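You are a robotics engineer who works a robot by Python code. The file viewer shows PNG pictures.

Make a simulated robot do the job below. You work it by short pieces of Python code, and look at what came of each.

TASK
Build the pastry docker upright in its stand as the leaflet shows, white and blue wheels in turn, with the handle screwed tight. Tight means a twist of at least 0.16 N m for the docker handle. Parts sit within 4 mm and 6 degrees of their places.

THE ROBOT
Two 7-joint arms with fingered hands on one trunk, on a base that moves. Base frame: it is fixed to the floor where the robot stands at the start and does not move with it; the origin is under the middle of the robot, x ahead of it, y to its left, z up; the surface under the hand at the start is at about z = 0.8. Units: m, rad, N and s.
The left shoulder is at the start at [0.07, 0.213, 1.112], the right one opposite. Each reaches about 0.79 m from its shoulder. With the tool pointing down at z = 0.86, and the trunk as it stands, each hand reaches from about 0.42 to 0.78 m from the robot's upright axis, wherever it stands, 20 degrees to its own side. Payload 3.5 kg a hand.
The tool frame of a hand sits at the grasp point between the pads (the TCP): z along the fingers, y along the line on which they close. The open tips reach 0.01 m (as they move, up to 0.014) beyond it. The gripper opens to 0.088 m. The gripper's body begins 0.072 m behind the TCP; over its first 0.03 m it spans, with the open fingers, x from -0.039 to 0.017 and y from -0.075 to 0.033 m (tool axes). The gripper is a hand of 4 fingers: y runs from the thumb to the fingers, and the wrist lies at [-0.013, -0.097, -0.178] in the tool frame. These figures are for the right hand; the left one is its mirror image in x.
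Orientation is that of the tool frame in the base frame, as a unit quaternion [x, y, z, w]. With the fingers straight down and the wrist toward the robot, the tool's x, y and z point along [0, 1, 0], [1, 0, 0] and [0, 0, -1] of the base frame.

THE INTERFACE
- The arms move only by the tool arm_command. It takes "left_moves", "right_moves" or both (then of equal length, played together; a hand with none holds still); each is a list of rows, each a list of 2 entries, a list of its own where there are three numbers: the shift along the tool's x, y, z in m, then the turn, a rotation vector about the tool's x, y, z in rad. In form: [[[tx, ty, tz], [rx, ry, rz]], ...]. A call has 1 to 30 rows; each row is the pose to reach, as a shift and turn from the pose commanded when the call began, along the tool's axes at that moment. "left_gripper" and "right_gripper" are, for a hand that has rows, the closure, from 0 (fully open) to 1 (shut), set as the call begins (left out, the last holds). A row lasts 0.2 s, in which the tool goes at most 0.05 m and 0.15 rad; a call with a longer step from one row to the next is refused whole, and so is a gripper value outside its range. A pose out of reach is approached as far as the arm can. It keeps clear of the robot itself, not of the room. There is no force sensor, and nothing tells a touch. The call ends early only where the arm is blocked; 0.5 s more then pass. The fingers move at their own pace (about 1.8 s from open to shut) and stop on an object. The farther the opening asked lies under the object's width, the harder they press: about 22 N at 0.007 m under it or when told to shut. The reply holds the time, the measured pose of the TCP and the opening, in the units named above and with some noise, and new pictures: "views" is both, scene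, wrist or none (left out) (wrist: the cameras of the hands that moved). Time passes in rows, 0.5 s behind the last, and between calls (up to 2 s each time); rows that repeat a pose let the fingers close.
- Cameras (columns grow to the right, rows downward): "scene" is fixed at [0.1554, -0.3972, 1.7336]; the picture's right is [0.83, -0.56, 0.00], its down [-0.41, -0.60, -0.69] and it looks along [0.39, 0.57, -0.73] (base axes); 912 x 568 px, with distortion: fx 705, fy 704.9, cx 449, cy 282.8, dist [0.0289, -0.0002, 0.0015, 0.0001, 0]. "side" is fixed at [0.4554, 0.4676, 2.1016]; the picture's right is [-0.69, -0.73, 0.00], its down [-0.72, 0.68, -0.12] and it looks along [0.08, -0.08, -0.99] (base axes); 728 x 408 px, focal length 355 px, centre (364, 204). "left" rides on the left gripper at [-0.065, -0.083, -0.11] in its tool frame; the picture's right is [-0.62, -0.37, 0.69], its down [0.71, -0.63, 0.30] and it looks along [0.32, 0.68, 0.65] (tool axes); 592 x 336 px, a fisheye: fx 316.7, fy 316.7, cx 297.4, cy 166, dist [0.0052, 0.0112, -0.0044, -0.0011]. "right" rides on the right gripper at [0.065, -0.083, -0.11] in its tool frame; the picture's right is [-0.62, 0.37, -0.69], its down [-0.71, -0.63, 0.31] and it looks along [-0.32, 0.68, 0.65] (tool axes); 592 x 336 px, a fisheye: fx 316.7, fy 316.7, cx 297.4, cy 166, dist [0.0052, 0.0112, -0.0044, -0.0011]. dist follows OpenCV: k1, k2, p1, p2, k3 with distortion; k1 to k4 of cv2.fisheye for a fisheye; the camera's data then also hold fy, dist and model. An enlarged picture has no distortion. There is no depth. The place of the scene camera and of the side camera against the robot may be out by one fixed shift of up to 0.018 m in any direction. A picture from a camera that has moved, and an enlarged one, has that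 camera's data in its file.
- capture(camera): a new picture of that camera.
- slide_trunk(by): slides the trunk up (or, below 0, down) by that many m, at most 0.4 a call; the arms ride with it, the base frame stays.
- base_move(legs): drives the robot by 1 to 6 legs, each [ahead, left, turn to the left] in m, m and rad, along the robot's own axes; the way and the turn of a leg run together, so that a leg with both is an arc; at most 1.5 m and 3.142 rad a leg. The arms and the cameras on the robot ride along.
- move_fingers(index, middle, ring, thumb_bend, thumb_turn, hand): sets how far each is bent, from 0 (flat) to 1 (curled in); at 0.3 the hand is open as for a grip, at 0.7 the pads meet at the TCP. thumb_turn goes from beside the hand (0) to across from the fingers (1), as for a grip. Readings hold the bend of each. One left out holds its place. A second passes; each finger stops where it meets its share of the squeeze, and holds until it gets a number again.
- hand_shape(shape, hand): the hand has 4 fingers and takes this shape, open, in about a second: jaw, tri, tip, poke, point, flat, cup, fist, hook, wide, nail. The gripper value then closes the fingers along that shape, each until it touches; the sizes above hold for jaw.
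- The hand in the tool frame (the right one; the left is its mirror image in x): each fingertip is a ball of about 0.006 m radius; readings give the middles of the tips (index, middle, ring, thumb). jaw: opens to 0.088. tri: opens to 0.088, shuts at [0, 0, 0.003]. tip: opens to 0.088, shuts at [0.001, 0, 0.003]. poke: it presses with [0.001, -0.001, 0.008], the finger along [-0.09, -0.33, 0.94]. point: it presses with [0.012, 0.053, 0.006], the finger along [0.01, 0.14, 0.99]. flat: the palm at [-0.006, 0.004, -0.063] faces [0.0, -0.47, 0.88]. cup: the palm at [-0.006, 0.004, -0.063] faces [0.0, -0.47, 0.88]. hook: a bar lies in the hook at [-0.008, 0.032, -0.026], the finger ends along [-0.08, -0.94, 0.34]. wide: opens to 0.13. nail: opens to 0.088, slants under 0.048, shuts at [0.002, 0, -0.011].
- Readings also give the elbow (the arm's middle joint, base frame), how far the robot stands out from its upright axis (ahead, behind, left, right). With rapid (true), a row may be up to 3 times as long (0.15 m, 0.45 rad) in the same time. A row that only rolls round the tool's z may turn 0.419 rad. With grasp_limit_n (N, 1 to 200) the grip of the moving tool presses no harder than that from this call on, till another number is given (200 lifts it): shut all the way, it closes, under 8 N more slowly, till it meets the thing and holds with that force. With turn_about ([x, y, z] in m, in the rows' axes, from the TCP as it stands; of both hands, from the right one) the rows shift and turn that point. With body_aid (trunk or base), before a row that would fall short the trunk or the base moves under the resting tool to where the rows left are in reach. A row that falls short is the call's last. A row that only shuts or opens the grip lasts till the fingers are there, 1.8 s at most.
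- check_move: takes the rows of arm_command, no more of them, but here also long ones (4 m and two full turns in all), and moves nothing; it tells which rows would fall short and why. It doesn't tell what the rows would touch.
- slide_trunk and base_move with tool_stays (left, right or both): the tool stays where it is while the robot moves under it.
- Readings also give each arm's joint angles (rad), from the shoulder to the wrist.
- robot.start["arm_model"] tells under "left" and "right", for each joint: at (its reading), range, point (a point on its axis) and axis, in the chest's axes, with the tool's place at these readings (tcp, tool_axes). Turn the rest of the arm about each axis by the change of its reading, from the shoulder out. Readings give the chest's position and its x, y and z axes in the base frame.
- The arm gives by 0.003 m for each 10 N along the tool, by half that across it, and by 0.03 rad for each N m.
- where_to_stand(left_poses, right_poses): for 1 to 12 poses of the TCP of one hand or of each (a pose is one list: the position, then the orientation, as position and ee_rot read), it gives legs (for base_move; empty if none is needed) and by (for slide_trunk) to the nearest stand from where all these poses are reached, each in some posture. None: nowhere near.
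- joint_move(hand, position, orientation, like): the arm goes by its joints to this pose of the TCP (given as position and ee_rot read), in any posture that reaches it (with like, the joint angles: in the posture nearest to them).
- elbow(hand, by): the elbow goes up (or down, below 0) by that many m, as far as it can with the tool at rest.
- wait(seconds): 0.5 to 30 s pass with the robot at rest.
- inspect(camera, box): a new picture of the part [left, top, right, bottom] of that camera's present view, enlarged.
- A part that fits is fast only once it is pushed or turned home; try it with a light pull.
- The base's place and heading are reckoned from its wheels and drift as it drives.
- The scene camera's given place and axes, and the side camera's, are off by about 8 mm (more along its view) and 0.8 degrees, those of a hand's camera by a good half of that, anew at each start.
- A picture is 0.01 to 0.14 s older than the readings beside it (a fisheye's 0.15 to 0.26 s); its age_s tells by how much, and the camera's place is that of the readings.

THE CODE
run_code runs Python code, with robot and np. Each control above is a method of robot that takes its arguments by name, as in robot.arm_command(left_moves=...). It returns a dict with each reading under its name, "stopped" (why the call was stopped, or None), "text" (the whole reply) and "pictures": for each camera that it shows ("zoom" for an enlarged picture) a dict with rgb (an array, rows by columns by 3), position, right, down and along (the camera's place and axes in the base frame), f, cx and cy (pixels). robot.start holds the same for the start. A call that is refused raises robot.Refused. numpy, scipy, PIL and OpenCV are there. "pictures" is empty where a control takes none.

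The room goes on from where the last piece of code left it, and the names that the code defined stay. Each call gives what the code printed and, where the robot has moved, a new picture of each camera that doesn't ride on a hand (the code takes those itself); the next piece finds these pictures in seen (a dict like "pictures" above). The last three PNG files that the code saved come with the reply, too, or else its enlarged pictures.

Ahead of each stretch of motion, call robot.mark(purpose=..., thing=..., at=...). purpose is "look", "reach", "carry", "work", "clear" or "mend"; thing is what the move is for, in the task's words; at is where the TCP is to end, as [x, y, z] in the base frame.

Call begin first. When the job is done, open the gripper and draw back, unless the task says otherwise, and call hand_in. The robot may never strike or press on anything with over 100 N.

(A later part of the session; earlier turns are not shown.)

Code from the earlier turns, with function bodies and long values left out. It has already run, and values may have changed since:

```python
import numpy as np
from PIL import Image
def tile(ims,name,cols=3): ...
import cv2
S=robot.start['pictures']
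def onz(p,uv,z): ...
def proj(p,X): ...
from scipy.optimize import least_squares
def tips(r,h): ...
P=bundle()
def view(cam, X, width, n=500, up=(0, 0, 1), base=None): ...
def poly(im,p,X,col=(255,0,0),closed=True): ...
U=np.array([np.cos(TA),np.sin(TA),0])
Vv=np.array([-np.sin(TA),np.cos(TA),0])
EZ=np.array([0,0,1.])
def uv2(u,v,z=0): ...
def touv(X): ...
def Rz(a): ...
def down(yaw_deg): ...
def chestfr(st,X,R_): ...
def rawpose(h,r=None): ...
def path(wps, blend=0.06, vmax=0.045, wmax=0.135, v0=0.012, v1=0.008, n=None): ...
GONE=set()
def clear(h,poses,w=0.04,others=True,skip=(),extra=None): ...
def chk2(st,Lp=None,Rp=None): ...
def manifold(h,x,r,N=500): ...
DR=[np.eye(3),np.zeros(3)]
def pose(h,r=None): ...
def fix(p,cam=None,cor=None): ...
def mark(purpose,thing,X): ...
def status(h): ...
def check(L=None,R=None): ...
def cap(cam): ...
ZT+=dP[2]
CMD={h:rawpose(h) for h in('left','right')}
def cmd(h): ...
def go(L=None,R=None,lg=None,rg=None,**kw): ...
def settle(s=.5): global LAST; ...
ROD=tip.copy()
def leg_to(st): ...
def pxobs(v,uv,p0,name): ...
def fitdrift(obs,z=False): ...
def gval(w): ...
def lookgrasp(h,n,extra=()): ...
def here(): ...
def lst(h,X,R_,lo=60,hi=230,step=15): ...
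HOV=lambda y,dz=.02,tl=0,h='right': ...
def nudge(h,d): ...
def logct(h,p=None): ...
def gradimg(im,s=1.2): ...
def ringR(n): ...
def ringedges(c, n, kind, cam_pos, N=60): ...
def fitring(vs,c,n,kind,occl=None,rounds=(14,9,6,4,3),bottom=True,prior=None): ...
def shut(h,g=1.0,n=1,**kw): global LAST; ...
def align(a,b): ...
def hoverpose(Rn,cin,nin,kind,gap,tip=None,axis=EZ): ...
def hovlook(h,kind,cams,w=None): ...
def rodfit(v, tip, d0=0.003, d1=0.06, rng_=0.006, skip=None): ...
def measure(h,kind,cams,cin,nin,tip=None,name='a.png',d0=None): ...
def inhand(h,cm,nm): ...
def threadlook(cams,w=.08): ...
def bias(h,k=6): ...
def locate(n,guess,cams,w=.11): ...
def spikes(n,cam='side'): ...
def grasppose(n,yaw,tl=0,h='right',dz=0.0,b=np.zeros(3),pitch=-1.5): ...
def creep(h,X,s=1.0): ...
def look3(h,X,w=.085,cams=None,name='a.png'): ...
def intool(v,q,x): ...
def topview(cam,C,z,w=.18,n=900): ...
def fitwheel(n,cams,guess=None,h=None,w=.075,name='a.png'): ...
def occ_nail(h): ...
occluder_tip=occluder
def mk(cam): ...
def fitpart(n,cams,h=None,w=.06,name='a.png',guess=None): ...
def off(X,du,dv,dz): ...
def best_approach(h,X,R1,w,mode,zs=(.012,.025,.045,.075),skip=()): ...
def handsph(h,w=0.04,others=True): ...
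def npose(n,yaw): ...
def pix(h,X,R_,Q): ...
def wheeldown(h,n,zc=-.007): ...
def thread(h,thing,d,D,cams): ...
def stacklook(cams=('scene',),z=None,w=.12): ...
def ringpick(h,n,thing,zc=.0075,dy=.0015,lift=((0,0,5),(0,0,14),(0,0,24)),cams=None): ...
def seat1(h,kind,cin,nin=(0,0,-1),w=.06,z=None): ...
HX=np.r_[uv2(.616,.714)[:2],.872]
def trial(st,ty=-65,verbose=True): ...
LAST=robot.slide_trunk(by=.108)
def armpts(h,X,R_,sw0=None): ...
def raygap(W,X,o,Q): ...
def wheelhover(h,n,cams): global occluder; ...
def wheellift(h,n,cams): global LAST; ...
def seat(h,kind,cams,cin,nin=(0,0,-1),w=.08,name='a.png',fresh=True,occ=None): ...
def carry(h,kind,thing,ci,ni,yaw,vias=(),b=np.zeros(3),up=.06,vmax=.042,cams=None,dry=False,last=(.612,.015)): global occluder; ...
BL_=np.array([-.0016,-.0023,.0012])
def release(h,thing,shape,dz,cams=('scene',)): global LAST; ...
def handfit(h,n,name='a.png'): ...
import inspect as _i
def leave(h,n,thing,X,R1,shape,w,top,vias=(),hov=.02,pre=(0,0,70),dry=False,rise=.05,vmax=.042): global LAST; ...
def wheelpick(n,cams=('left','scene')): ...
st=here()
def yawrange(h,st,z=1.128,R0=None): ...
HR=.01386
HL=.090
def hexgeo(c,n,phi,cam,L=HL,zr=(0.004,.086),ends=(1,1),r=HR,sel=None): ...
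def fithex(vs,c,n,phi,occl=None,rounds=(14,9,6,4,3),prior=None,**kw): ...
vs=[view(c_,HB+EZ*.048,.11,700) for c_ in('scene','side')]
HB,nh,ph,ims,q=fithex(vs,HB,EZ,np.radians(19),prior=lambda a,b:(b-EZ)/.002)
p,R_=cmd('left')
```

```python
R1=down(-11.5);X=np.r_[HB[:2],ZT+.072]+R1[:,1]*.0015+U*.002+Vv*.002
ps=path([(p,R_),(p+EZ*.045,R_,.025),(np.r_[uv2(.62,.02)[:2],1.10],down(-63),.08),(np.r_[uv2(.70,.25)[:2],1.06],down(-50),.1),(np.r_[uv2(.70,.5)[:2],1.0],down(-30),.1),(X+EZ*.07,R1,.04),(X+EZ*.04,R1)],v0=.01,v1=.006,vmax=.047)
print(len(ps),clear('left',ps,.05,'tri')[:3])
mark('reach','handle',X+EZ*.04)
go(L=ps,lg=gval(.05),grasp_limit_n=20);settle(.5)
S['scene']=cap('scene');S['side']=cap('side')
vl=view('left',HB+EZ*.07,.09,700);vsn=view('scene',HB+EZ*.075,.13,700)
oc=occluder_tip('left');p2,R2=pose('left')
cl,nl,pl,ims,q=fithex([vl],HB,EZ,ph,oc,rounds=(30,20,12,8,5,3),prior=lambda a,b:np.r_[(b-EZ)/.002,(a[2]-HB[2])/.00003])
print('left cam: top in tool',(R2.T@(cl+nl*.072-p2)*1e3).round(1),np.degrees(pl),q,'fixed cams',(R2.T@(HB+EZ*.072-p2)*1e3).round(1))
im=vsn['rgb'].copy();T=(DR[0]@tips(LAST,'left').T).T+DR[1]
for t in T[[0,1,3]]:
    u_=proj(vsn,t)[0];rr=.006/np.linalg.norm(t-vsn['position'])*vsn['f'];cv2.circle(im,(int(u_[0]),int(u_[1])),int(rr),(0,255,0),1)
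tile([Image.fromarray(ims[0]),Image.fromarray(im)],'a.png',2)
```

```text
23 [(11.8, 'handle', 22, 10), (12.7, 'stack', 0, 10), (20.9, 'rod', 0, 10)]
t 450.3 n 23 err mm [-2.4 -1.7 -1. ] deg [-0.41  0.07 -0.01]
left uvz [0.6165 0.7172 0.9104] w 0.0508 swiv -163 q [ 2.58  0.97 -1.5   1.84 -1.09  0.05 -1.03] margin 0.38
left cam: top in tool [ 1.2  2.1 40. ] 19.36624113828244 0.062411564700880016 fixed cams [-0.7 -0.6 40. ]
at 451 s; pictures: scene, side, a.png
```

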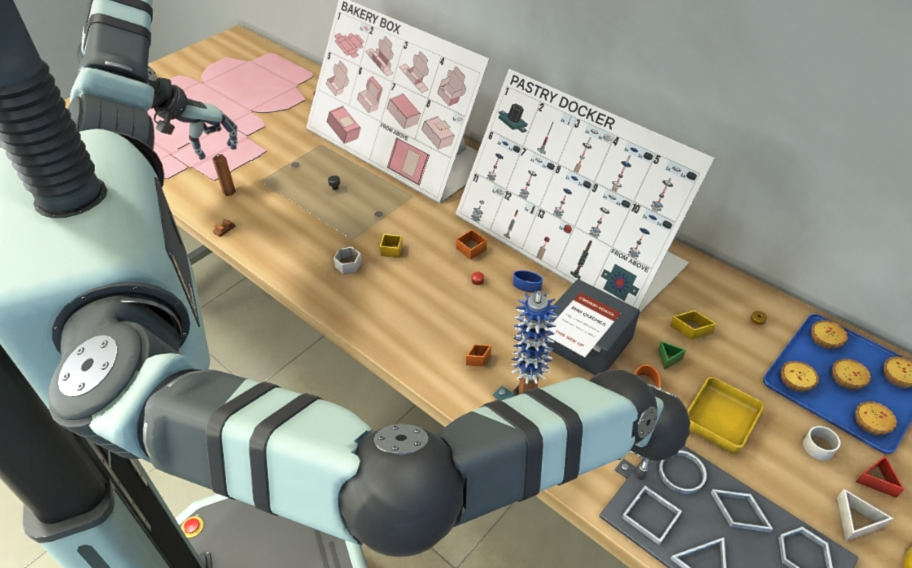

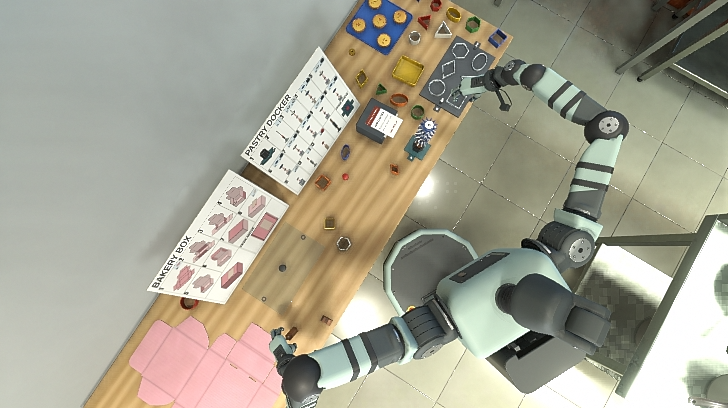

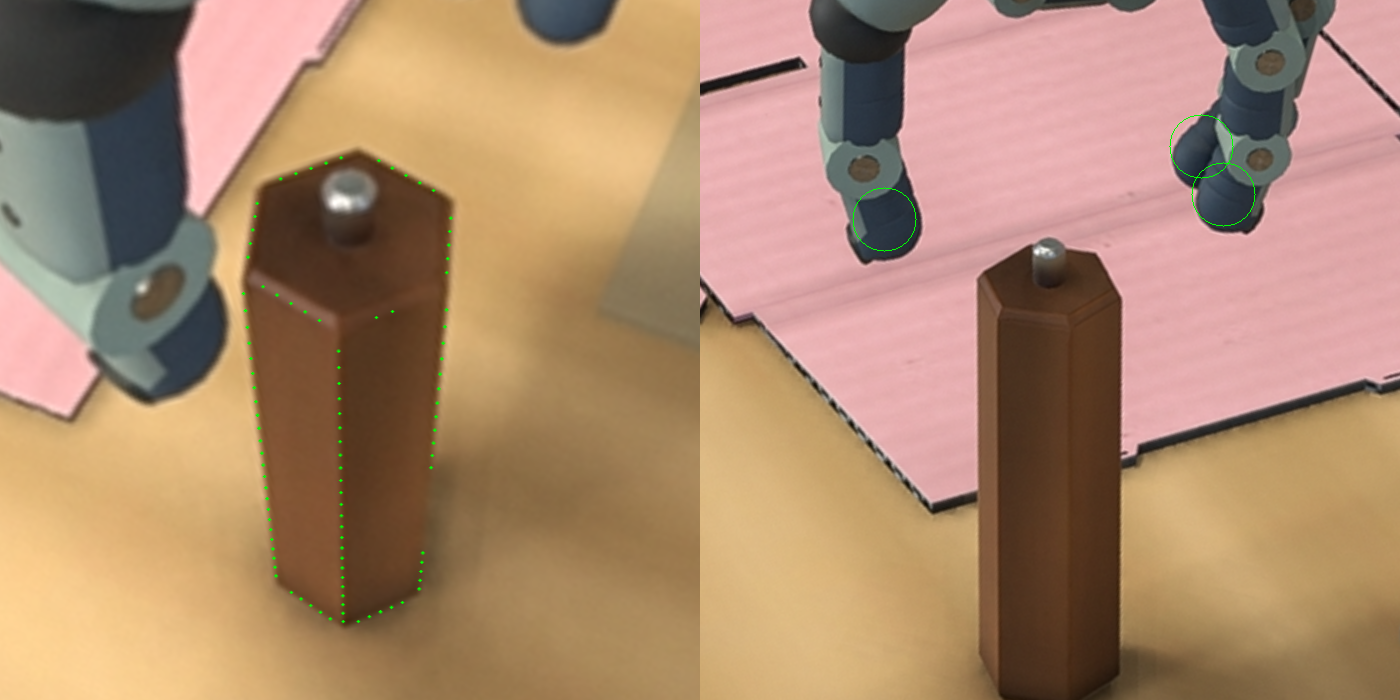

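```python
p,R_=cmd('left');X1=p+R_[:,0]*.0004+R_[:,1]*.0003-EZ*.040
mark('reach','handle',X1)
go(L=path([(p,R_),(X1,R_)],v0=.008,v1=.005),lg=gval(.036))
shut('left',1.0,3,grasp_limit_n=6)
print(np.array(LAST['left_fingertips']).round(4).tolist())
def hfit(cams,c,n,phi,h='left',w=.12,rounds=(24,16,10,6,4,3),name='a.png',prior=None,zc=.045,**kw):
    for c_ in cams:
        if c_ in('scene','side'): S[c_]=cap(c_)
    vs=[view(c_,c+n*zc,w,700) for c_ in cams];out=[];ims=[]
    for v in vs:
        pr=prior or(lambda a,b:np.r_[(b-n)/.03,(a[2]-c[2])/.0003])
        r=fithex([v],c,n,phi,occluder_tip(h) if h else None,rounds=rounds,prior=pr,**kw);out.append(r[:3]);ims.append(Image.fromarray(r[3][0]))
        print(v['cam'],'bottom',touv(r[0]),'tilt',np.degrees(touv(r[1])[:2]).round(1),'phi %.1f q %.2f'%(np.degrees(r[2]),r[4]))
    tile(ims,name,3);return out,vs
o,_=hfit(('left','scene'),HB,EZ,ph)
```

```text
t 452.1 n 4 err mm [-2.3 -0.8  1.1] deg [-0.41  0.07 -0.01]
left uvz [0.6171 0.7184 0.8725] w 0.0351 swiv -166 q [ 2.56  1.08 -1.41  1.78 -1.02  0.09 -1.06] margin 0.41
t 453.9 w 0.0188 [[-0.0065, 0.0148, 0.0043], [-0.0007, -0.0178, 0.0027]] None z 0.0732
[[-0.0065, 0.0148, 0.0043], [0.0072, 0.0155, 0.0035], [0.0214, -0.0064, -0.0522], [-0.0007, -0.0178, 0.0027]]
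left bottom [0.6198 0.7175 0.7984] tilt [1.1 0.3] phi 18.7 q 0.26
scene bottom [0.6257 0.7368 0.7823] tilt [1.  2.1] phi 19.2 q 0.44
at 454 s; pictures: scene, side
```

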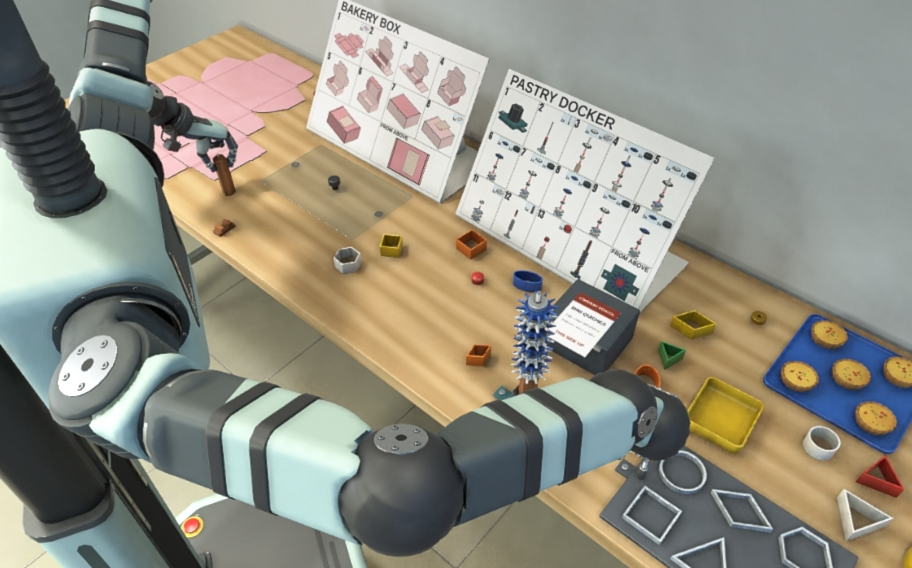

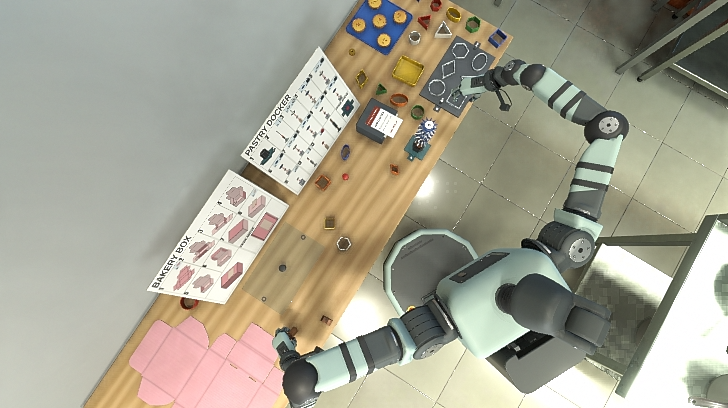

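```python
HL=.0893;HR=.0137
src=_i.getsource(hexgeo);exec(src,globals())
o,_=hfit(('left','scene'),HB+EZ*.0008,EZ,ph,name='d.png',prior=lambda a,b:np.r_[(b-EZ)/.03,(a[2]-HB[2]-.0008)/.00002])
p2,R2=pose('left');print('bottom in tool',(R2.T@(o[0][0]-p2)*1e3).round(1),(R2.T@o[0][1]).round(3))
p,R_=cmd('left');hb=np.array([0,-.0005,.0735]);hn=np.array([0,0,-1.])
ex=np.array([[0,0,z,.014] for z in np.arange(.01,.066,.009)])
def hcarry(yaw,hb,hn,gap=.007,b=BL_):
    Rh=align(down(yaw)@hn,EZ)@down(yaw);Xh=ROD+EZ*gap-Rh@hb-b;p,R_=cmd('left')
    ps=path([(p,R_),(p+EZ*.05,R_,.04),(np.r_[uv2(.70,.5)[:2],1.02],down(-28),.1),(np.r_[uv2(.70,.25)[:2],1.11],down(-48),.1),(np.r_[uv2(.62,.02)[:2],Xh[2]+.018],Rh,.07),(Xh+EZ*.008,Rh,.012),(Xh,Rh)],vmax=.042,v0=.008,v1=.005)
    return ps,Xh,Rh
for yaw in(-45,-55,-65):
    ps,Xh,Rh=hcarry(yaw,hb,hn)
    tail=[(Xh-EZ*.012,Rh)]+[(Xh-EZ*.012,Rz(np.radians(a-yaw))@Rh) for a in(-90,-120,-135)]
    print(yaw,len(ps),check(L=ps[1::2]+tail)[:400],clear('left',ps[2:-2],.025,'tri',skip=('handle',),extra=ex)[:3])
```

```text
left bottom [0.6193 0.7173 0.7993] tilt [1.3 0.4] phi 18.7 q 0.44
scene bottom [0.6156 0.7165 0.7993] tilt [0.6 1.3] phi 19.1 q 0.43
bottom in tool [ 0.4  2.1 73.3] [ 0.004  0.019 -1.   ]
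-45 26 left hand would fall short: row 12 (row 12: the arm would meet the robot's body; short by 0.013 m and 0.0 rad; another posture of the arm reaches the last pose; with body_aid the robot looks for a place from which the rows are in reach) [(16.2, 'rod', 21, 46), (28.5, 'stack', 21, 46), (56.8, 'table', 0, 46)]
-55 26 left hand would fall short: row 12 (row 12: the arm would meet the robot's body; short by 0.004 m and 0.0 rad; another posture of the arm reaches the last pose; with body_aid the robot looks for a place from which the rows are in reach) [(16.2, 'rod', 21, 46), (28.5, 'stack', 21, 46), (56.8, 'table', 0, 46)]
-65 26 left hand would fall short: row 13 (row 13: the arm would meet the robot's body; short by 0.016 m and 0.0 rad; another posture of the arm reaches the last pose; with body_aid the robot looks for a place from which the rows are in reach) [(16.2, 'rod', 21, 46), (28.5, 'stack', 21, 46), (56.8, 'table', 0, 46)]
at 454 s; pictures: scene, side
```

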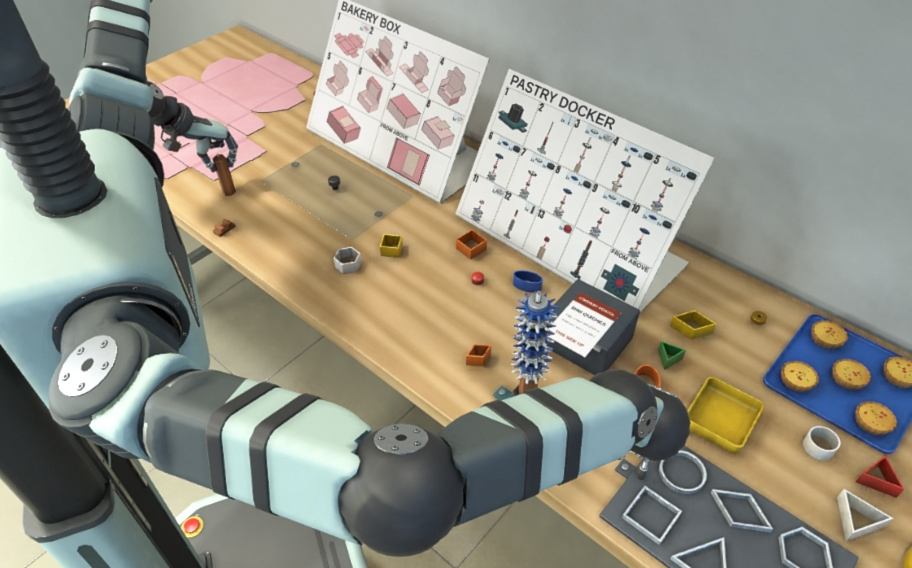

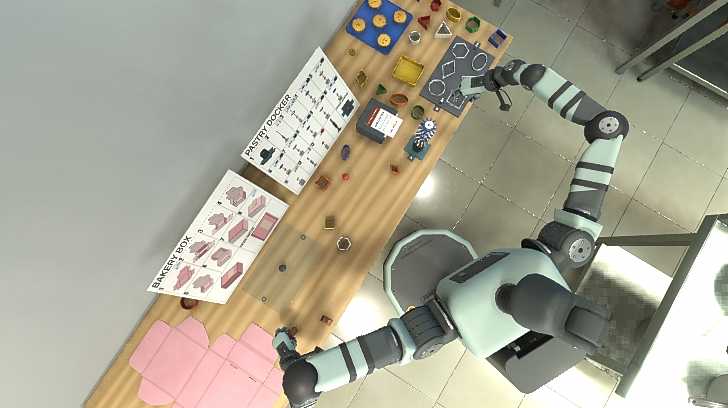

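```python
def hcarry(yaw,hb,hn,V,gap=.007,b=BL_):
    Rh=align(down(yaw)@hn,EZ)@down(yaw);Xh=ROD+EZ*gap-Rh@hb-b;p,R_=cmd('left')
    ps=path([(p,R_),(p+EZ*.045,R_,.035)]+[(np.r_[uv2(a,b_)[:2],z],down(y),.1) for a,b_,z,y in V]+[(np.r_[uv2(.61,.02)[:2],Xh[2]+.018],Rh,.07),(Xh+EZ*.008,Rh,.012),(Xh,Rh)],vmax=.042,v0=.008,v1=.005)
    return ps,Xh,Rh
for V in([(.66,.55,.95,-50),(.66,.28,1.03,-62)],[(.66,.55,.94,-60),(.65,.3,.98,-75)],[(.64,.55,.94,-45),(.63,.3,.97,-65)],[(.70,.55,.95,-50),(.70,.28,1.03,-75)],[(.64,.5,.93,-60),(.62,.25,.97,-70)],[(.64,.5,.93,-30),(.60,.22,.95,-60)]):
  for yaw in(-50,-65):
    ps,Xh,Rh=hcarry(yaw,hb,hn,V)
    tail=[(Xh-EZ*.012,Rh)]+[(Xh-EZ*.012,Rz(np.radians(a-yaw))@Rh) for a in(-90,-120)]
    print(V,yaw,len(ps),check(L=(ps+tail)[-30:])[:130],clear('left',ps[2:-2],.025,'tri',skip=('handle',),extra=ex)[:2])
o,_=hfit(('left','scene'),HB+EZ*.0008,EZ,ph,name='d.png',prior=lambda a,b:np.r_[(b-EZ)/.03,(a[2]-HB[2]-.0008)/.00002])
im=Image.open('d.png');print(im.size);im.crop((0,0,1400,700)).save('a.png')
```

```text
[(0.66, 0.55, 0.95, -50), (0.66, 0.28, 1.03, -62)] -50 26 left hand would fall short: row 24 (row 24: the arm would meet the robot's body; short by 0.008 m and 0.0 rad; another posture of  [(16.1, 'rod', 21, 46), (28.5, 'stack', 21, 46)]
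[(0.66, 0.55, 0.95, -50), (0.66, 0.28, 1.03, -62)] -65 26 left hand would fall short: row 25 (row 25: the arm would meet the robot's body; short by 0.014 m and 0.0 rad; another posture of  [(16.0, 'rod', 21, 46), (28.5, 'stack', 21, 46)]
[(0.66, 0.55, 0.94, -60), (0.65, 0.3, 0.98, -75)] -50 27 left hand would fall short: row 25 (row 25: the arm would meet the robot's body; short by 0.005 m and 0.0 rad; another posture of  [(16.3, 'rod', 22, 46), (28.5, 'stack', 22, 46)]
[(0.66, 0.55, 0.94, -60), (0.65, 0.3, 0.98, -75)] -65 27 left hand would fall short: row 26 (row 26: the arm would meet the robot's body; short by 0.006 m and 0.0 rad; another posture of  [(16.2, 'rod', 22, 46), (28.5, 'stack', 22, 46)]
[(0.64, 0.55, 0.94, -45), (0.63, 0.3, 0.97, -65)] -50 26 left hand would fall short: row 24 (row 24: the arm would meet the robot's body; short by 0.007 m and 0.0 rad; another posture of  [(15.9, 'rod', 21, 46), (28.4, 'stack', 21, 46)]
[(0.64, 0.55, 0.94, -45), (0.63, 0.3, 0.97, -65)] -65 26 OK [(15.9, 'rod', 21, 46), (28.4, 'stack', 21, 46)]
[(0.7, 0.55, 0.95, -50), (0.7, 0.28, 1.03, -75)] -50 26 left hand would fall short: row 24 (row 24: the arm would meet the robot's body; short by 0.007 m and 0.0 rad; another posture of  [(16.3, 'rod', 21, 46), (28.5, 'stack', 21, 46)]
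[(0.7, 0.55, 0.95, -50), (0.7, 0.28, 1.03, -75)] -65 26 left hand would fall short: row 25 (row 25: the arm would meet the robot's body; short by 0.006 m and 0.0 rad; another posture of  [(16.3, 'rod', 21, 46), (28.5, 'stack', 21, 46)]
[(0.64, 0.5, 0.93, -60), (0.62, 0.25, 0.97, -70)] -50 26 left hand would fall short: row 24 (row 24: the arm would meet the robot's body; short by 0.007 m and 0.0 rad; another posture of  [(16.5, 'rod', 21, 46), (28.5, 'stack', 21, 46)]
[(0.64, 0.5, 0.93, -60), (0.62, 0.25, 0.97, -70)] -65 26 left hand would fall short: row 25 (row 25: the arm would meet the robot's body; short by 0.006 m and 0.0 rad; another posture of  [(16.5, 'rod', 21, 46), (28.5, 'stack', 21, 46)]
[(0.64, 0.5, 0.93, -30), (0.6, 0.22, 0.95, -60)] -50 26 left hand would fall short: row 24 (row 24: the arm would meet the robot's body; short by 0.008 m and 0.0 rad; another posture of  [(16.3, 'rod', 21, 46), (28.5, 'stack', 21, 46)]
[(0.64, 0.5, 0.93, -30), (0.6, 0.22, 0.95, -60)] -65 26 left hand would fall short: row 25 (row 25: the arm would meet the robot's body; short by 0.005 m and 0.0 rad; another posture of  [(16.2, 'rod', 21, 46), (28.5, 'stack', 21, 46)]
left bottom [0.6193 0.7173 0.7993] tilt [1.3 0.4] phi 18.7 q 0.39
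scene bottom [0.6156 0.7165 0.7993] tilt [0.6 1.3] phi 19.1 q 0.46
(2100, 700)
at 454 s; pictures: scene, side, a.png
```

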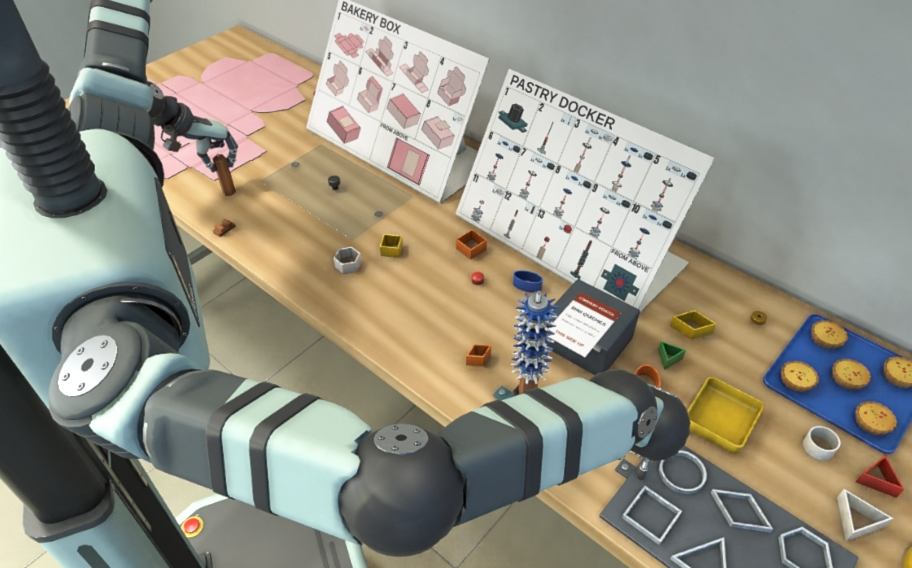

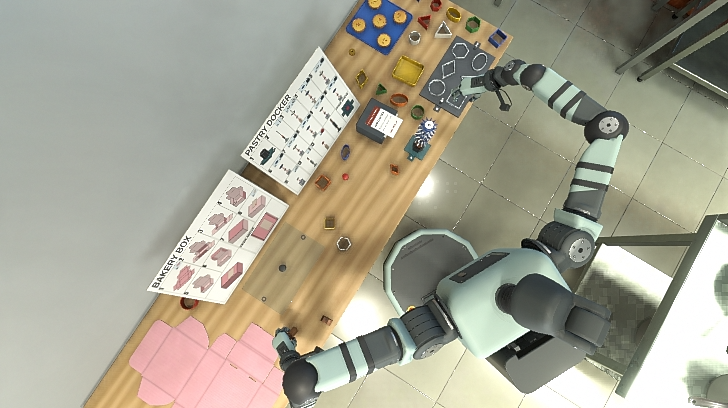

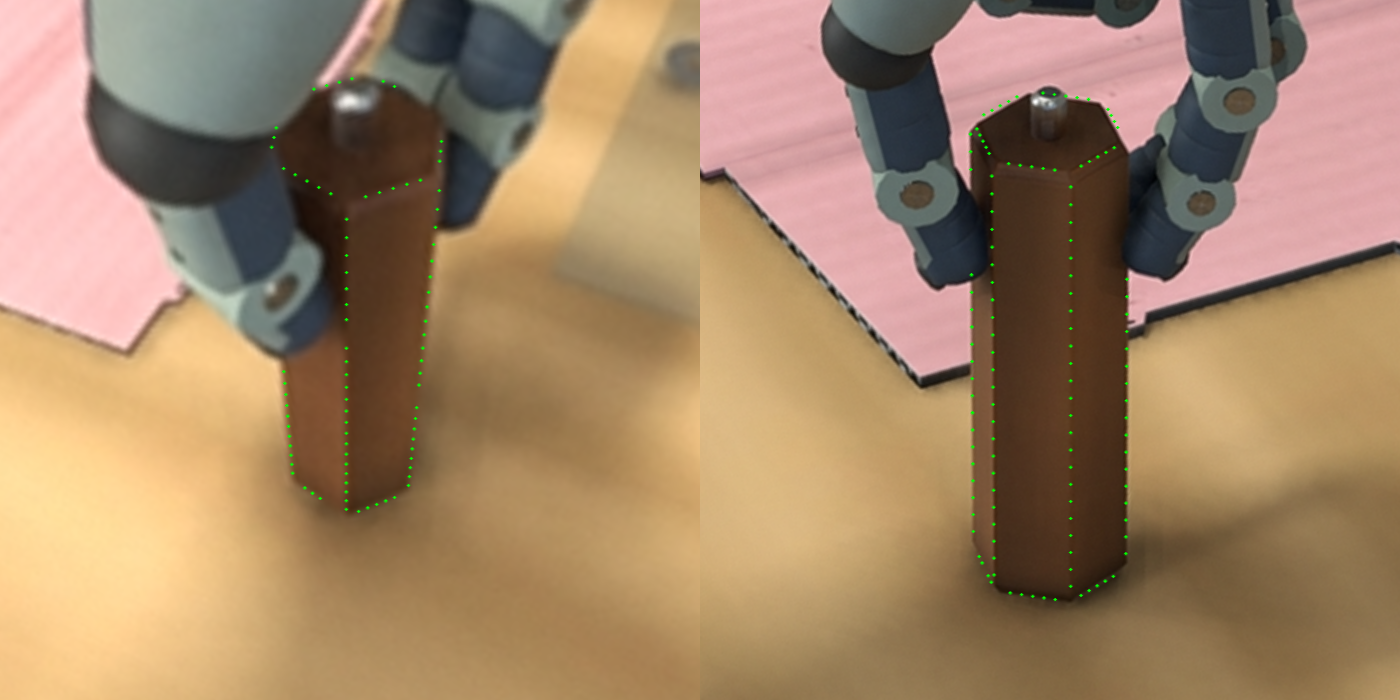

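```python
st=here();print(np.round(st,3))
for s2 in[(.174,.285,-57,1.205),(.174,.285,-65,1.205),(.174,.285,-57,1.265),(.174,.285,-65,1.265),(.174,.20,-50,1.265),(.174,.20,-60,1.265),(.174,.12,-45,1.265),(.174,.12,-55,1.265)]:
    o=[]
    for yaw in range(-255,76,15):
        Q,sw,m,pts=manifold('left',*chestfr(s2,np.r_[ROD[:2],1.137],down(yaw)),150)
        ok=(Q[:,0]>0)&(np.abs(((sw-160)+180)%360-180)<70) if len(Q) else []
        if len(Q) and ok.any(): o.append((yaw,round(float(m[ok].max()),2)))
    print(s2,[x for x in o if x[1]>.05])
```

```text
[  0.174   0.285 -27.365   1.205]
(0.174, 0.285, -57, 1.205) [(-195, 0.22), (-180, 0.42), (-165, 0.63), (-150, 0.69), (-135, 0.69), (-120, 0.62), (-105, 0.62), (-90, 0.62), (-75, 0.52), (-60, 0.49), (-45, 0.42), (-30, 0.4), (-15, 0.39), (0, 0.25), (15, 0.14), (60, 0.07), (75, 0.1)]
(0.174, 0.285, -65, 1.205) [(-225, 0.09), (-210, 0.19), (-195, 0.33), (-180, 0.51), (-165, 0.63), (-150, 0.62), (-135, 0.62), (-120, 0.57), (-105, 0.49), (-90, 0.47), (-75, 0.4), (-60, 0.38), (-45, 0.35), (-30, 0.34), (-15, 0.34), (0, 0.28), (15, 0.27), (30, 0.14), (60, 0.14), (75, 0.16)]
(0.174, 0.285, -57, 1.265) [(-255, 0.06), (-225, 0.08), (-210, 0.2), (-195, 0.36), (-180, 0.55), (-165, 0.77), (-150, 0.8), (-135, 0.82), (-120, 0.8), (-105, 0.76), (-90, 0.7), (-75, 0.64), (-60, 0.58), (-45, 0.52), (-30, 0.5), (-15, 0.37), (0, 0.27), (15, 0.19), (60, 0.1), (75, 0.06)]
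(0.174, 0.285, -65, 1.265) [(-255, 0.2), (-240, 0.18), (-225, 0.23), (-210, 0.33), (-195, 0.47), (-180, 0.64), (-165, 0.65), (-150, 0.72), (-135, 0.71), (-120, 0.63), (-105, 0.65), (-90, 0.58), (-75, 0.52), (-60, 0.49), (-45, 0.46), (-30, 0.38), (-15, 0.38), (0, 0.4), (15, 0.3), (30, 0.23), (45, 0.11), (60, 0.06), (75, 0.22)]
(0.174, 0.2, -50, 1.265) [(-255, 0.18), (-240, 0.24), (-225, 0.29), (-210, 0.37), (-195, 0.49), (-180, 0.65), (-165, 0.74), (-150, 0.78), (-135, 0.78), (-120, 0.71), (-105, 0.6), (-90, 0.51), (-75, 0.45), (-60, 0.42), (-45, 0.41), (-30, 0.44), (-15, 0.28), (0, 0.35), (15, 0.24), (30, 0.17), (45, 0.09)]
(0.174, 0.2, -60, 1.265) [(-255, 0.34), (-240, 0.37), (-225, 0.4), (-210, 0.47), (-195, 0.6), (-180, 0.57), (-165, 0.63), (-150, 0.62), (-135, 0.63), (-120, 0.56), (-105, 0.45), (-90, 0.36), (-75, 0.3), (-60, 0.26), (-45, 0.25), (-30, 0.29), (-15, 0.36), (0, 0.36), (15, 0.34), (30, 0.31), (45, 0.25), (60, 0.21), (75, 0.14)]
(0.174, 0.12, -45, 1.265) [(-255, 0.17), (-240, 0.31), (-225, 0.4), (-210, 0.48), (-195, 0.58), (-180, 0.59), (-165, 0.59), (-150, 0.68), (-135, 0.65), (-120, 0.54), (-105, 0.44), (-90, 0.35), (-75, 0.27), (-60, 0.23), (-45, 0.2), (-30, 0.24), (-15, 0.29), (0, 0.31), (15, 0.35), (30, 0.27), (45, 0.22), (60, 0.15)]
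(0.174, 0.12, -55, 1.265) [(-255, 0.32), (-240, 0.42), (-225, 0.42), (-210, 0.51), (-195, 0.49), (-180, 0.46), (-165, 0.49), (-150, 0.56), (-135, 0.49), (-120, 0.4), (-105, 0.3), (-90, 0.2), (-75, 0.12), (-60, 0.07), (-30, 0.07), (-15, 0.13), (0, 0.21), (15, 0.28), (30, 0.33), (45, 0.31), (60, 0.18), (75, 0.28)]
at 454 s; pictures: none, as the robot has not moved
```

```python
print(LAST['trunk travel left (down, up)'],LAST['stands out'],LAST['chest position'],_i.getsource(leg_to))
S['side']=cap('side');v=view('side',uv2(.2,.25,.25),1.3,800);im=v['rgb'].copy()
B0=uv2(.170,.285,0)
for z,col in((.05,(255,0,0)),(.3,(0,255,0))):
    for r_ in(.25,.33): poly(im,v,np.array([B0+EZ*z+r_*(U*np.cos(a)+Vv*np.sin(a)) for a in np.linspace(0,2*np.pi,60)]),col)
Image.fromarray(im).save('a.png')
p,R_=cmd('left');st=here()
for th,dz in((-60,.06),(-65,.06)):
    dth=np.radians(th-st[2]);arc=[(B0+Rz(dth*t)@(p-B0)+EZ*dz,Rz(dth*t)@R_) for t in np.linspace(0,1,30)]
    print(th,'arc',clear('left',arc,.025,'tri',skip=('handle',),extra=ex)[:4],touv(arc[-1][0]))
    s2=(st[0],st[1],th,st[3]+dz);p1,R1_=arc[-1]
    for y0 in(20,5,-10):
        Rh=down(y0);Xh=ROD+EZ*(.007+.0735)
        ps=path([(p1,R1_),(np.r_[uv2(.68,.2)[:2],1.10],down(-30),.1),(np.r_[uv2(.61,.02)[:2],Xh[2]+.018],Rh,.07),(Xh,Rh)],vmax=.1,wmax=.3,v0=.1,v1=.1)
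        tail=[(Xh-EZ*.012,down(y0-a)) for a in range(0,241,20)]+[(Xh-EZ*.02,down(y0-a)) for a in (180,120,60,0)]
        print('  ',y0,len(ps),len(tail),chk2(s2,ps+tail)[:260])
```

```text
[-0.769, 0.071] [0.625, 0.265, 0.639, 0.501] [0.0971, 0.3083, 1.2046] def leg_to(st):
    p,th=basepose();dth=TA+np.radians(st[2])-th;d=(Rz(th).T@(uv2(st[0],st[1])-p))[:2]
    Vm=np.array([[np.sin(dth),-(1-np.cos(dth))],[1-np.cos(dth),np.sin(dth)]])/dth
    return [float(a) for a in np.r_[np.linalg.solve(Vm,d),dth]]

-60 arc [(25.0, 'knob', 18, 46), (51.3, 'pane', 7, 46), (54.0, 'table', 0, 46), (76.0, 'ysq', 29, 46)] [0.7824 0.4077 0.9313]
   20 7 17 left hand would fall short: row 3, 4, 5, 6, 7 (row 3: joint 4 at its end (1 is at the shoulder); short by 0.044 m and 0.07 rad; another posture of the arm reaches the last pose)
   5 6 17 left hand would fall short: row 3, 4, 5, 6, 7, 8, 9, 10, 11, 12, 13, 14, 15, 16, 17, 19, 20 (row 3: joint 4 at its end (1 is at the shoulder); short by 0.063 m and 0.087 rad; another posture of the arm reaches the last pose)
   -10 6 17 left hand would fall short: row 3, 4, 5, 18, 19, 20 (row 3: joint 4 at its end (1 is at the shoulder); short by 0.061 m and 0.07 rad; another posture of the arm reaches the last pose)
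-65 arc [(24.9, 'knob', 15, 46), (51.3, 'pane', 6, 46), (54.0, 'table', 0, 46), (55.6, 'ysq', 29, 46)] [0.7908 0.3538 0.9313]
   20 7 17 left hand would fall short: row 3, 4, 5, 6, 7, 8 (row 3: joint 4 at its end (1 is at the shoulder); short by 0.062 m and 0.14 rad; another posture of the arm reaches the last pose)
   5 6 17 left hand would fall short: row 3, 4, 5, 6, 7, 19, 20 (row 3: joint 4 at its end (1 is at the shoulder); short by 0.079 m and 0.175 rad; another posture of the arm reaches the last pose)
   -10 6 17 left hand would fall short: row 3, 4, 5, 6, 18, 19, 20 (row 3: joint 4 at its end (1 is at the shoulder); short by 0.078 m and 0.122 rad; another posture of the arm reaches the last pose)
at 454 s; pictures: scene, side, a.png
```

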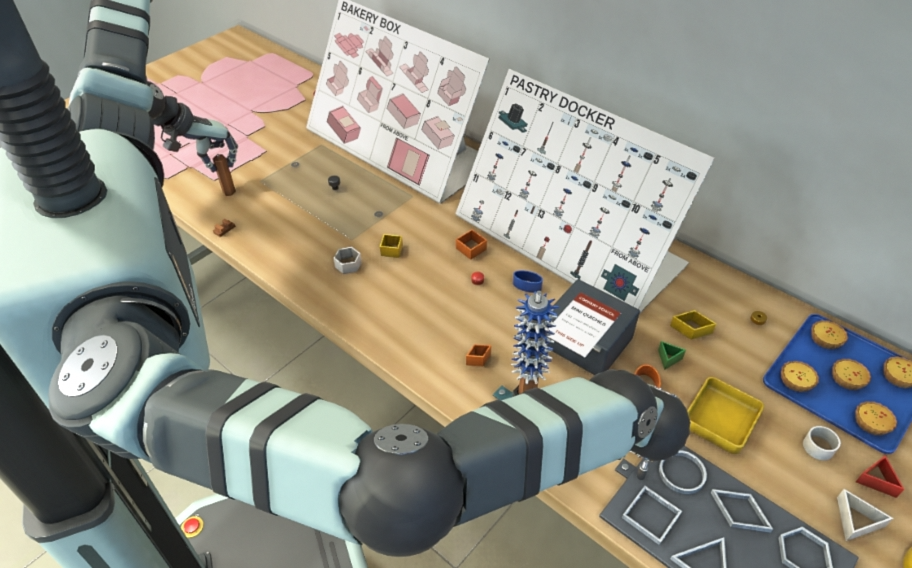

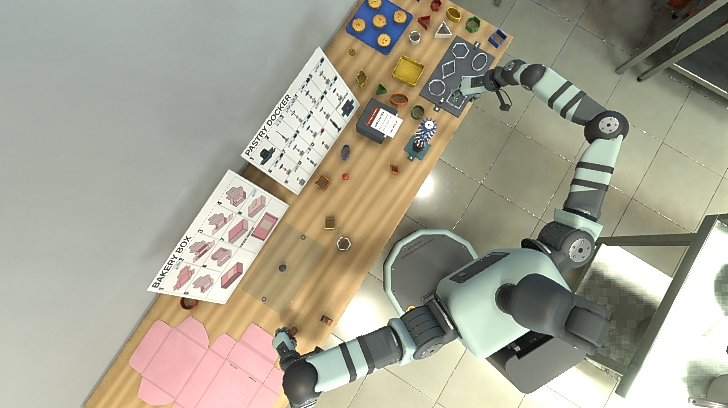

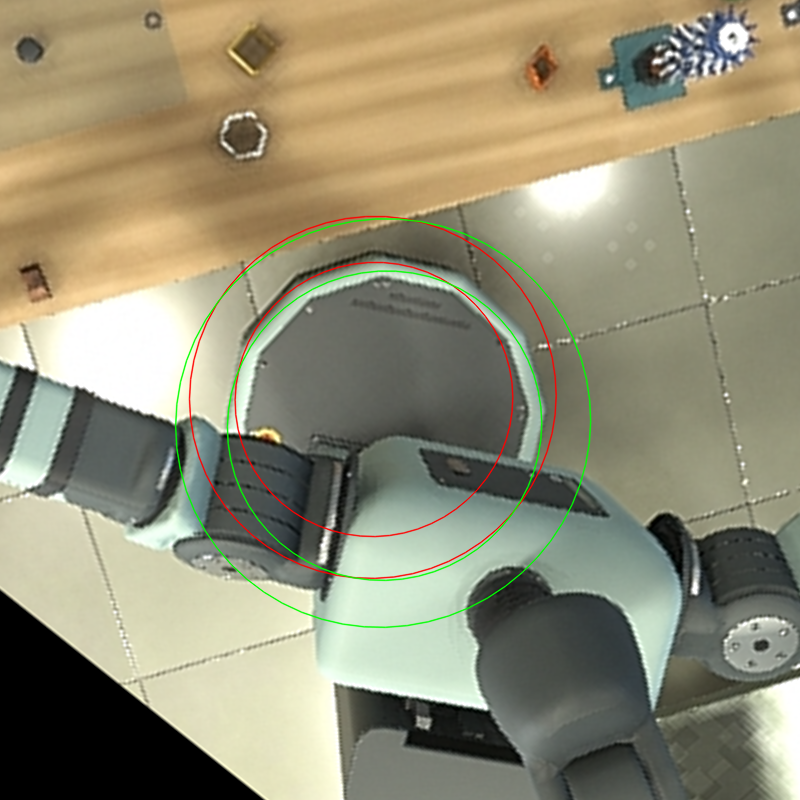

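```python
def after(s2):
    st=here();dth=np.radians(s2[2]-st[2]);B1=uv2(s2[0]-.004,s2[1]);B0=uv2(st[0]-.004,st[1]);p,R_=cmd('left')
    return B1+Rz(dth)@(p-B0)+EZ*(s2[3]-st[3]),Rz(dth)@R_
for s2 in[(.174,.285,-58,1.265),(.174,.285,-63,1.265),(.174,.22,-52,1.265),(.174,.22,-58,1.265),(.174,.16,-50,1.265)]:
    p1,R1_=after(s2);print(s2,touv(p1))
    for y0 in(15,0,-15):
        Rh=down(y0);Xh=ROD+EZ*(.007+.0735)
        ps=path([(p1,R1_),(np.r_[uv2(.76,.12)[:2],1.03],down(-45),.1),(np.r_[uv2(.66,-.04)[:2],Xh[2]+.018],down(y0-12),.07),(Xh,Rh)],vmax=.08,wmax=.3,v0=.1,v1=.1)
        tail=[(Xh-EZ*.012,down(y0-a)) for a in range(0,241,30)]+[(Xh-EZ*.02,down(y0-a)) for a in (180,120,60,0,60,120,180,240)]
        print('  ',y0,len(ps),len(tail),chk2(s2,ps+tail)[:200])
print(touv(np.array(onz(fix(S['side']),(592,243),.88)).reshape(3)),touv(np.array(onz(fix(S['side']),(728,212),.88)).reshape(3)),touv(DR[0]@np.array(LAST['right_elbow'])+DR[1]))
```

```text
(0.174, 0.285, -58, 1.265) [0.7779 0.4291 0.9317]
   15 8 17 left hand would fall short: row 8, 17, 18, 25 (row 8: the arm would meet the robot's body; short by 0.007 m and 0.017 rad; another posture of the arm reaches the last pose)
   0 8 17 left hand would fall short: row 17, 18, 25 (row 17: the arm would meet the robot's body; short by 0.0 m and 1.518 rad; another posture of the arm reaches the last pose)
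   -15 8 17 left hand would fall short: row 16, 17, 18, 25 (row 16: the arm would meet the robot's body; short by 0.0 m and 1.798 rad; another posture of the arm reaches the last pose)
(0.174, 0.285, -63, 1.265) [0.7881 0.3755 0.9317]
   15 8 17 OK
   0 8 17 left hand would fall short: row 17, 18, 25 (row 17: the arm would meet the robot's body; short by 0.0 m and 1.326 rad; another posture of the arm reaches the last pose)
   -15 8 17 left hand would fall short: row 17, 18, 25 (row 17: the arm would meet the robot's body; short by 0.001 m and 1.065 rad; another posture of the arm reaches the last pose)
(0.174, 0.22, -52, 1.265) [0.7595 0.4268 0.9317]
   15 8 17 left hand would fall short: row 17, 18, 25 (row 17: the arm would meet the robot's body; short by 0.001 m and 1.606 rad; another posture of the arm reaches the last pose)
   0 8 17 left hand would fall short: row 17, 18, 25 (row 17: the arm would meet the robot's body; short by 0.0 m and 1.326 rad; another posture of the arm reaches the last pose)
   -15 8 17 left hand would fall short: row 16, 17, 18, 25 (row 16: the arm would meet the robot's body; short by 0.0 m and 1.588 rad; another posture of the arm reaches the last pose)
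(0.174, 0.22, -58, 1.265) [0.7779 0.3641 0.9317]
   15 8 17 left hand would fall short: row 17, 18, 25 (row 17: the arm would meet the robot's body; short by 0.0 m and 1.274 rad; another posture of the arm reaches the last pose)
   0 8 17 left hand would fall short: row 17, 18, 25 (row 17: the arm would meet the robot's body; short by 0.0 m and 0.995 rad; another posture of the arm reaches the last pose)
   -15 8 17 left hand would fall short: row 16, 17, 18, 25 (row 16: the arm would meet the robot's body; short by 0.0 m and 1.274 rad; another posture of the arm reaches the last pose)
(0.174, 0.16, -50, 1.265) [0.7519 0.3873 0.9317]
   15 8 17 left hand would fall short: row 17, 18, 25 (row 17: the arm would meet the robot's body; short by 0.0 m and 1.117 rad; another posture of the arm reaches the last pose)
   0 8 17 left hand would fall short: row 17, 18, 25 (row 17: the arm would meet the robot's body; short by 0.001 m and 0.873 rad; another posture of the arm reaches the last pose)
   -15 8 17 left hand would fall short: row 16, 17, 18, 25 (row 16: the arm would meet the robot's body; short by 0.001 m and 1.134 rad; another posture of the arm reaches the last pose)
[-0.0931 -0.0926  0.88  ] [-0.4398 -0.4358  0.88  ] [ 0.2091 -0.2218  1.2609]
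at 454 s; pictures: scene, side
```

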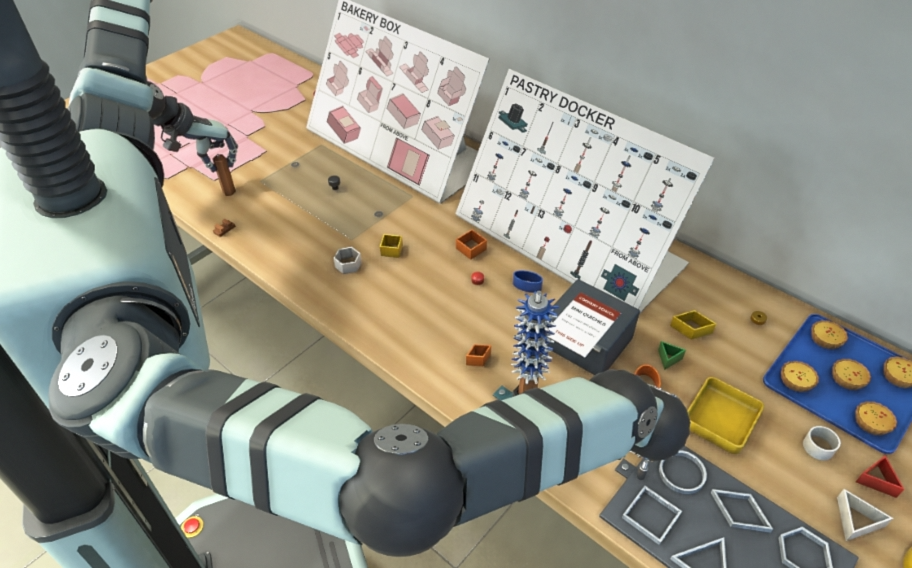

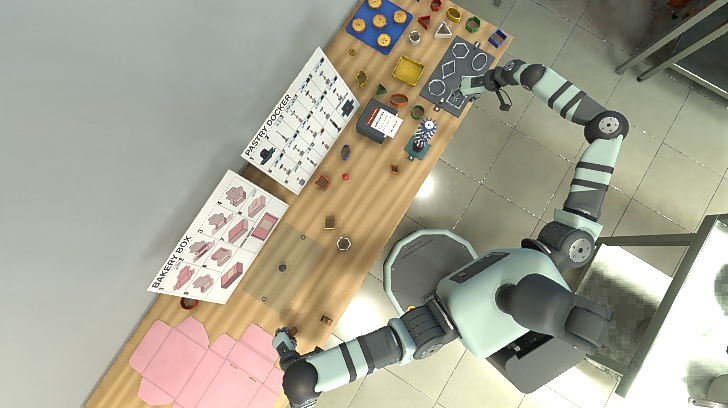

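```python
z=robot.inspect(camera='side',box=[480,130,728,408])['pictures']['zoom']['rgb'];Image.fromarray(z).save('a.png')
v=cap('right');Image.fromarray(v['rgb']).save('b.png')
w=armpts('right',*cmd('right'),sw0=124);print([touv(x).round(3).tolist() for x in w[0]])
B0=uv2(.170,.285);print([touv(B0+Rz(np.radians(-35.6))@(x-B0)+EZ*.06).round(3).tolist() for x in w[0]])
```

```text
[[0.166, 0.123, 1.205], [0.135, 0.063, 1.205], [0.15, -0.022, 1.224], [0.211, -0.218, 1.259], [0.415, -0.29, 1.202], [0.458, -0.312, 1.148], [0.487, -0.298, 1.104]]
[[0.073, 0.156, 1.265], [0.013, 0.125, 1.265], [-0.025, 0.047, 1.284], [-0.089, -0.148, 1.319], [0.035, -0.325, 1.262], [0.056, -0.368, 1.208], [0.089, -0.374, 1.164]]
at 454 s; pictures: a.png, b.png
```

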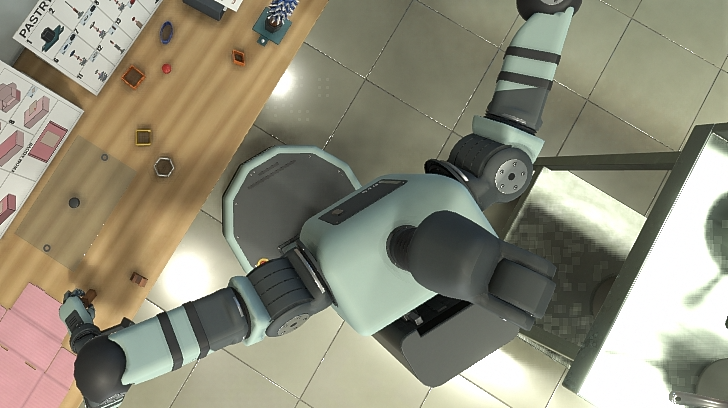

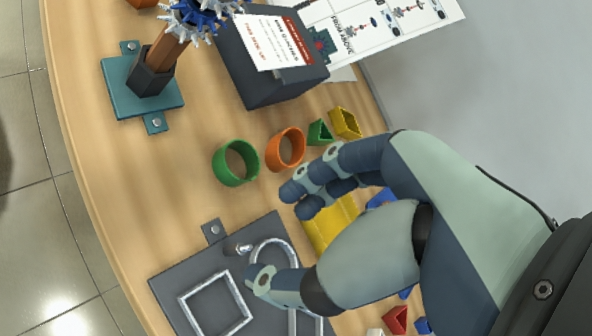

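```python
s2=(.174,.285,-63,1.265);p1,R1_=after(s2)
pb,Rb=pose('left');hb_fix=Rb.T@(HB+EZ*.0008-pb);print('bottom in tool by the fixed cameras',(hb_fix*1e3).round(1))
mark('carry','handle',p1)
LAST=robot.slide_trunk(by=.06);print(LAST['stopped'],LAST['time_s'],LAST['chest position'],LAST['left_fingertips'])
for h_ in CMD: CMD[h_]=rawpose(h_)
GONE.add('handle')
p2,R2=pose('left');print(touv(p2))
o,_=hfit(('left','scene'),p2+R2@hb_fix,EZ,ph,name='d.png',prior=lambda a,b:np.r_[(b-EZ)/.03,(a[2]-(p2+R2@hb_fix)[2])/.00002])
Image.open('d.png').crop((0,0,1400,700)).save('a.png')
ok=np.degrees(np.arccos(o[0][1][2]))<5 and p2[2]>ZT+.125 and LAST['left_gripper_width']>.014
if ok:
    dth=np.radians(-63-here()[2]);LAST=robot.base_move(legs=[[0.,0.,float(dth)]]);print(LAST['stopped'],LAST['time_s'],here())
    for h_ in CMD: CMD[h_]=rawpose(h_);status(h_)
```

```text
bottom in tool by the fixed cameras [-1.1 -1.2 73.3]
None 455.2 [0.0982, 0.3072, 1.2651] [[-0.0065, 0.0148, 0.0043], [0.0072, 0.0155, 0.0035], [0.0222, -0.0047, -0.0549], [-0.0007, -0.0178, 0.0027]]
[0.6179 0.7169 0.9317]
left bottom [0.6179 0.7209 0.8584] tilt [ 0.7 -1.3] phi 16.8 q 0.46
scene bottom [0.6162 0.7185 0.8584] tilt [ 0.2 -0.2] phi 17.9 q 0.08
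None 457.5 (np.float64(0.17495411779258843), np.float64(0.2789945925632221), np.float64(-63.57575106416045), 1.2644)
left uvz [0.7915 0.369  0.9326] w 0.0196 swiv -166 q [ 2.55  1.08 -1.4   1.78 -1.03  0.09 -1.06] margin 0.42
right uvz [ 0.1501 -0.3727  1.0316] w 0.0347 swiv 124 q [ 1.95  0.89  0.87  1.32  0.57 -0.56 -1.79] margin 0.90
at 457 s; pictures: scene, side, a.png
```

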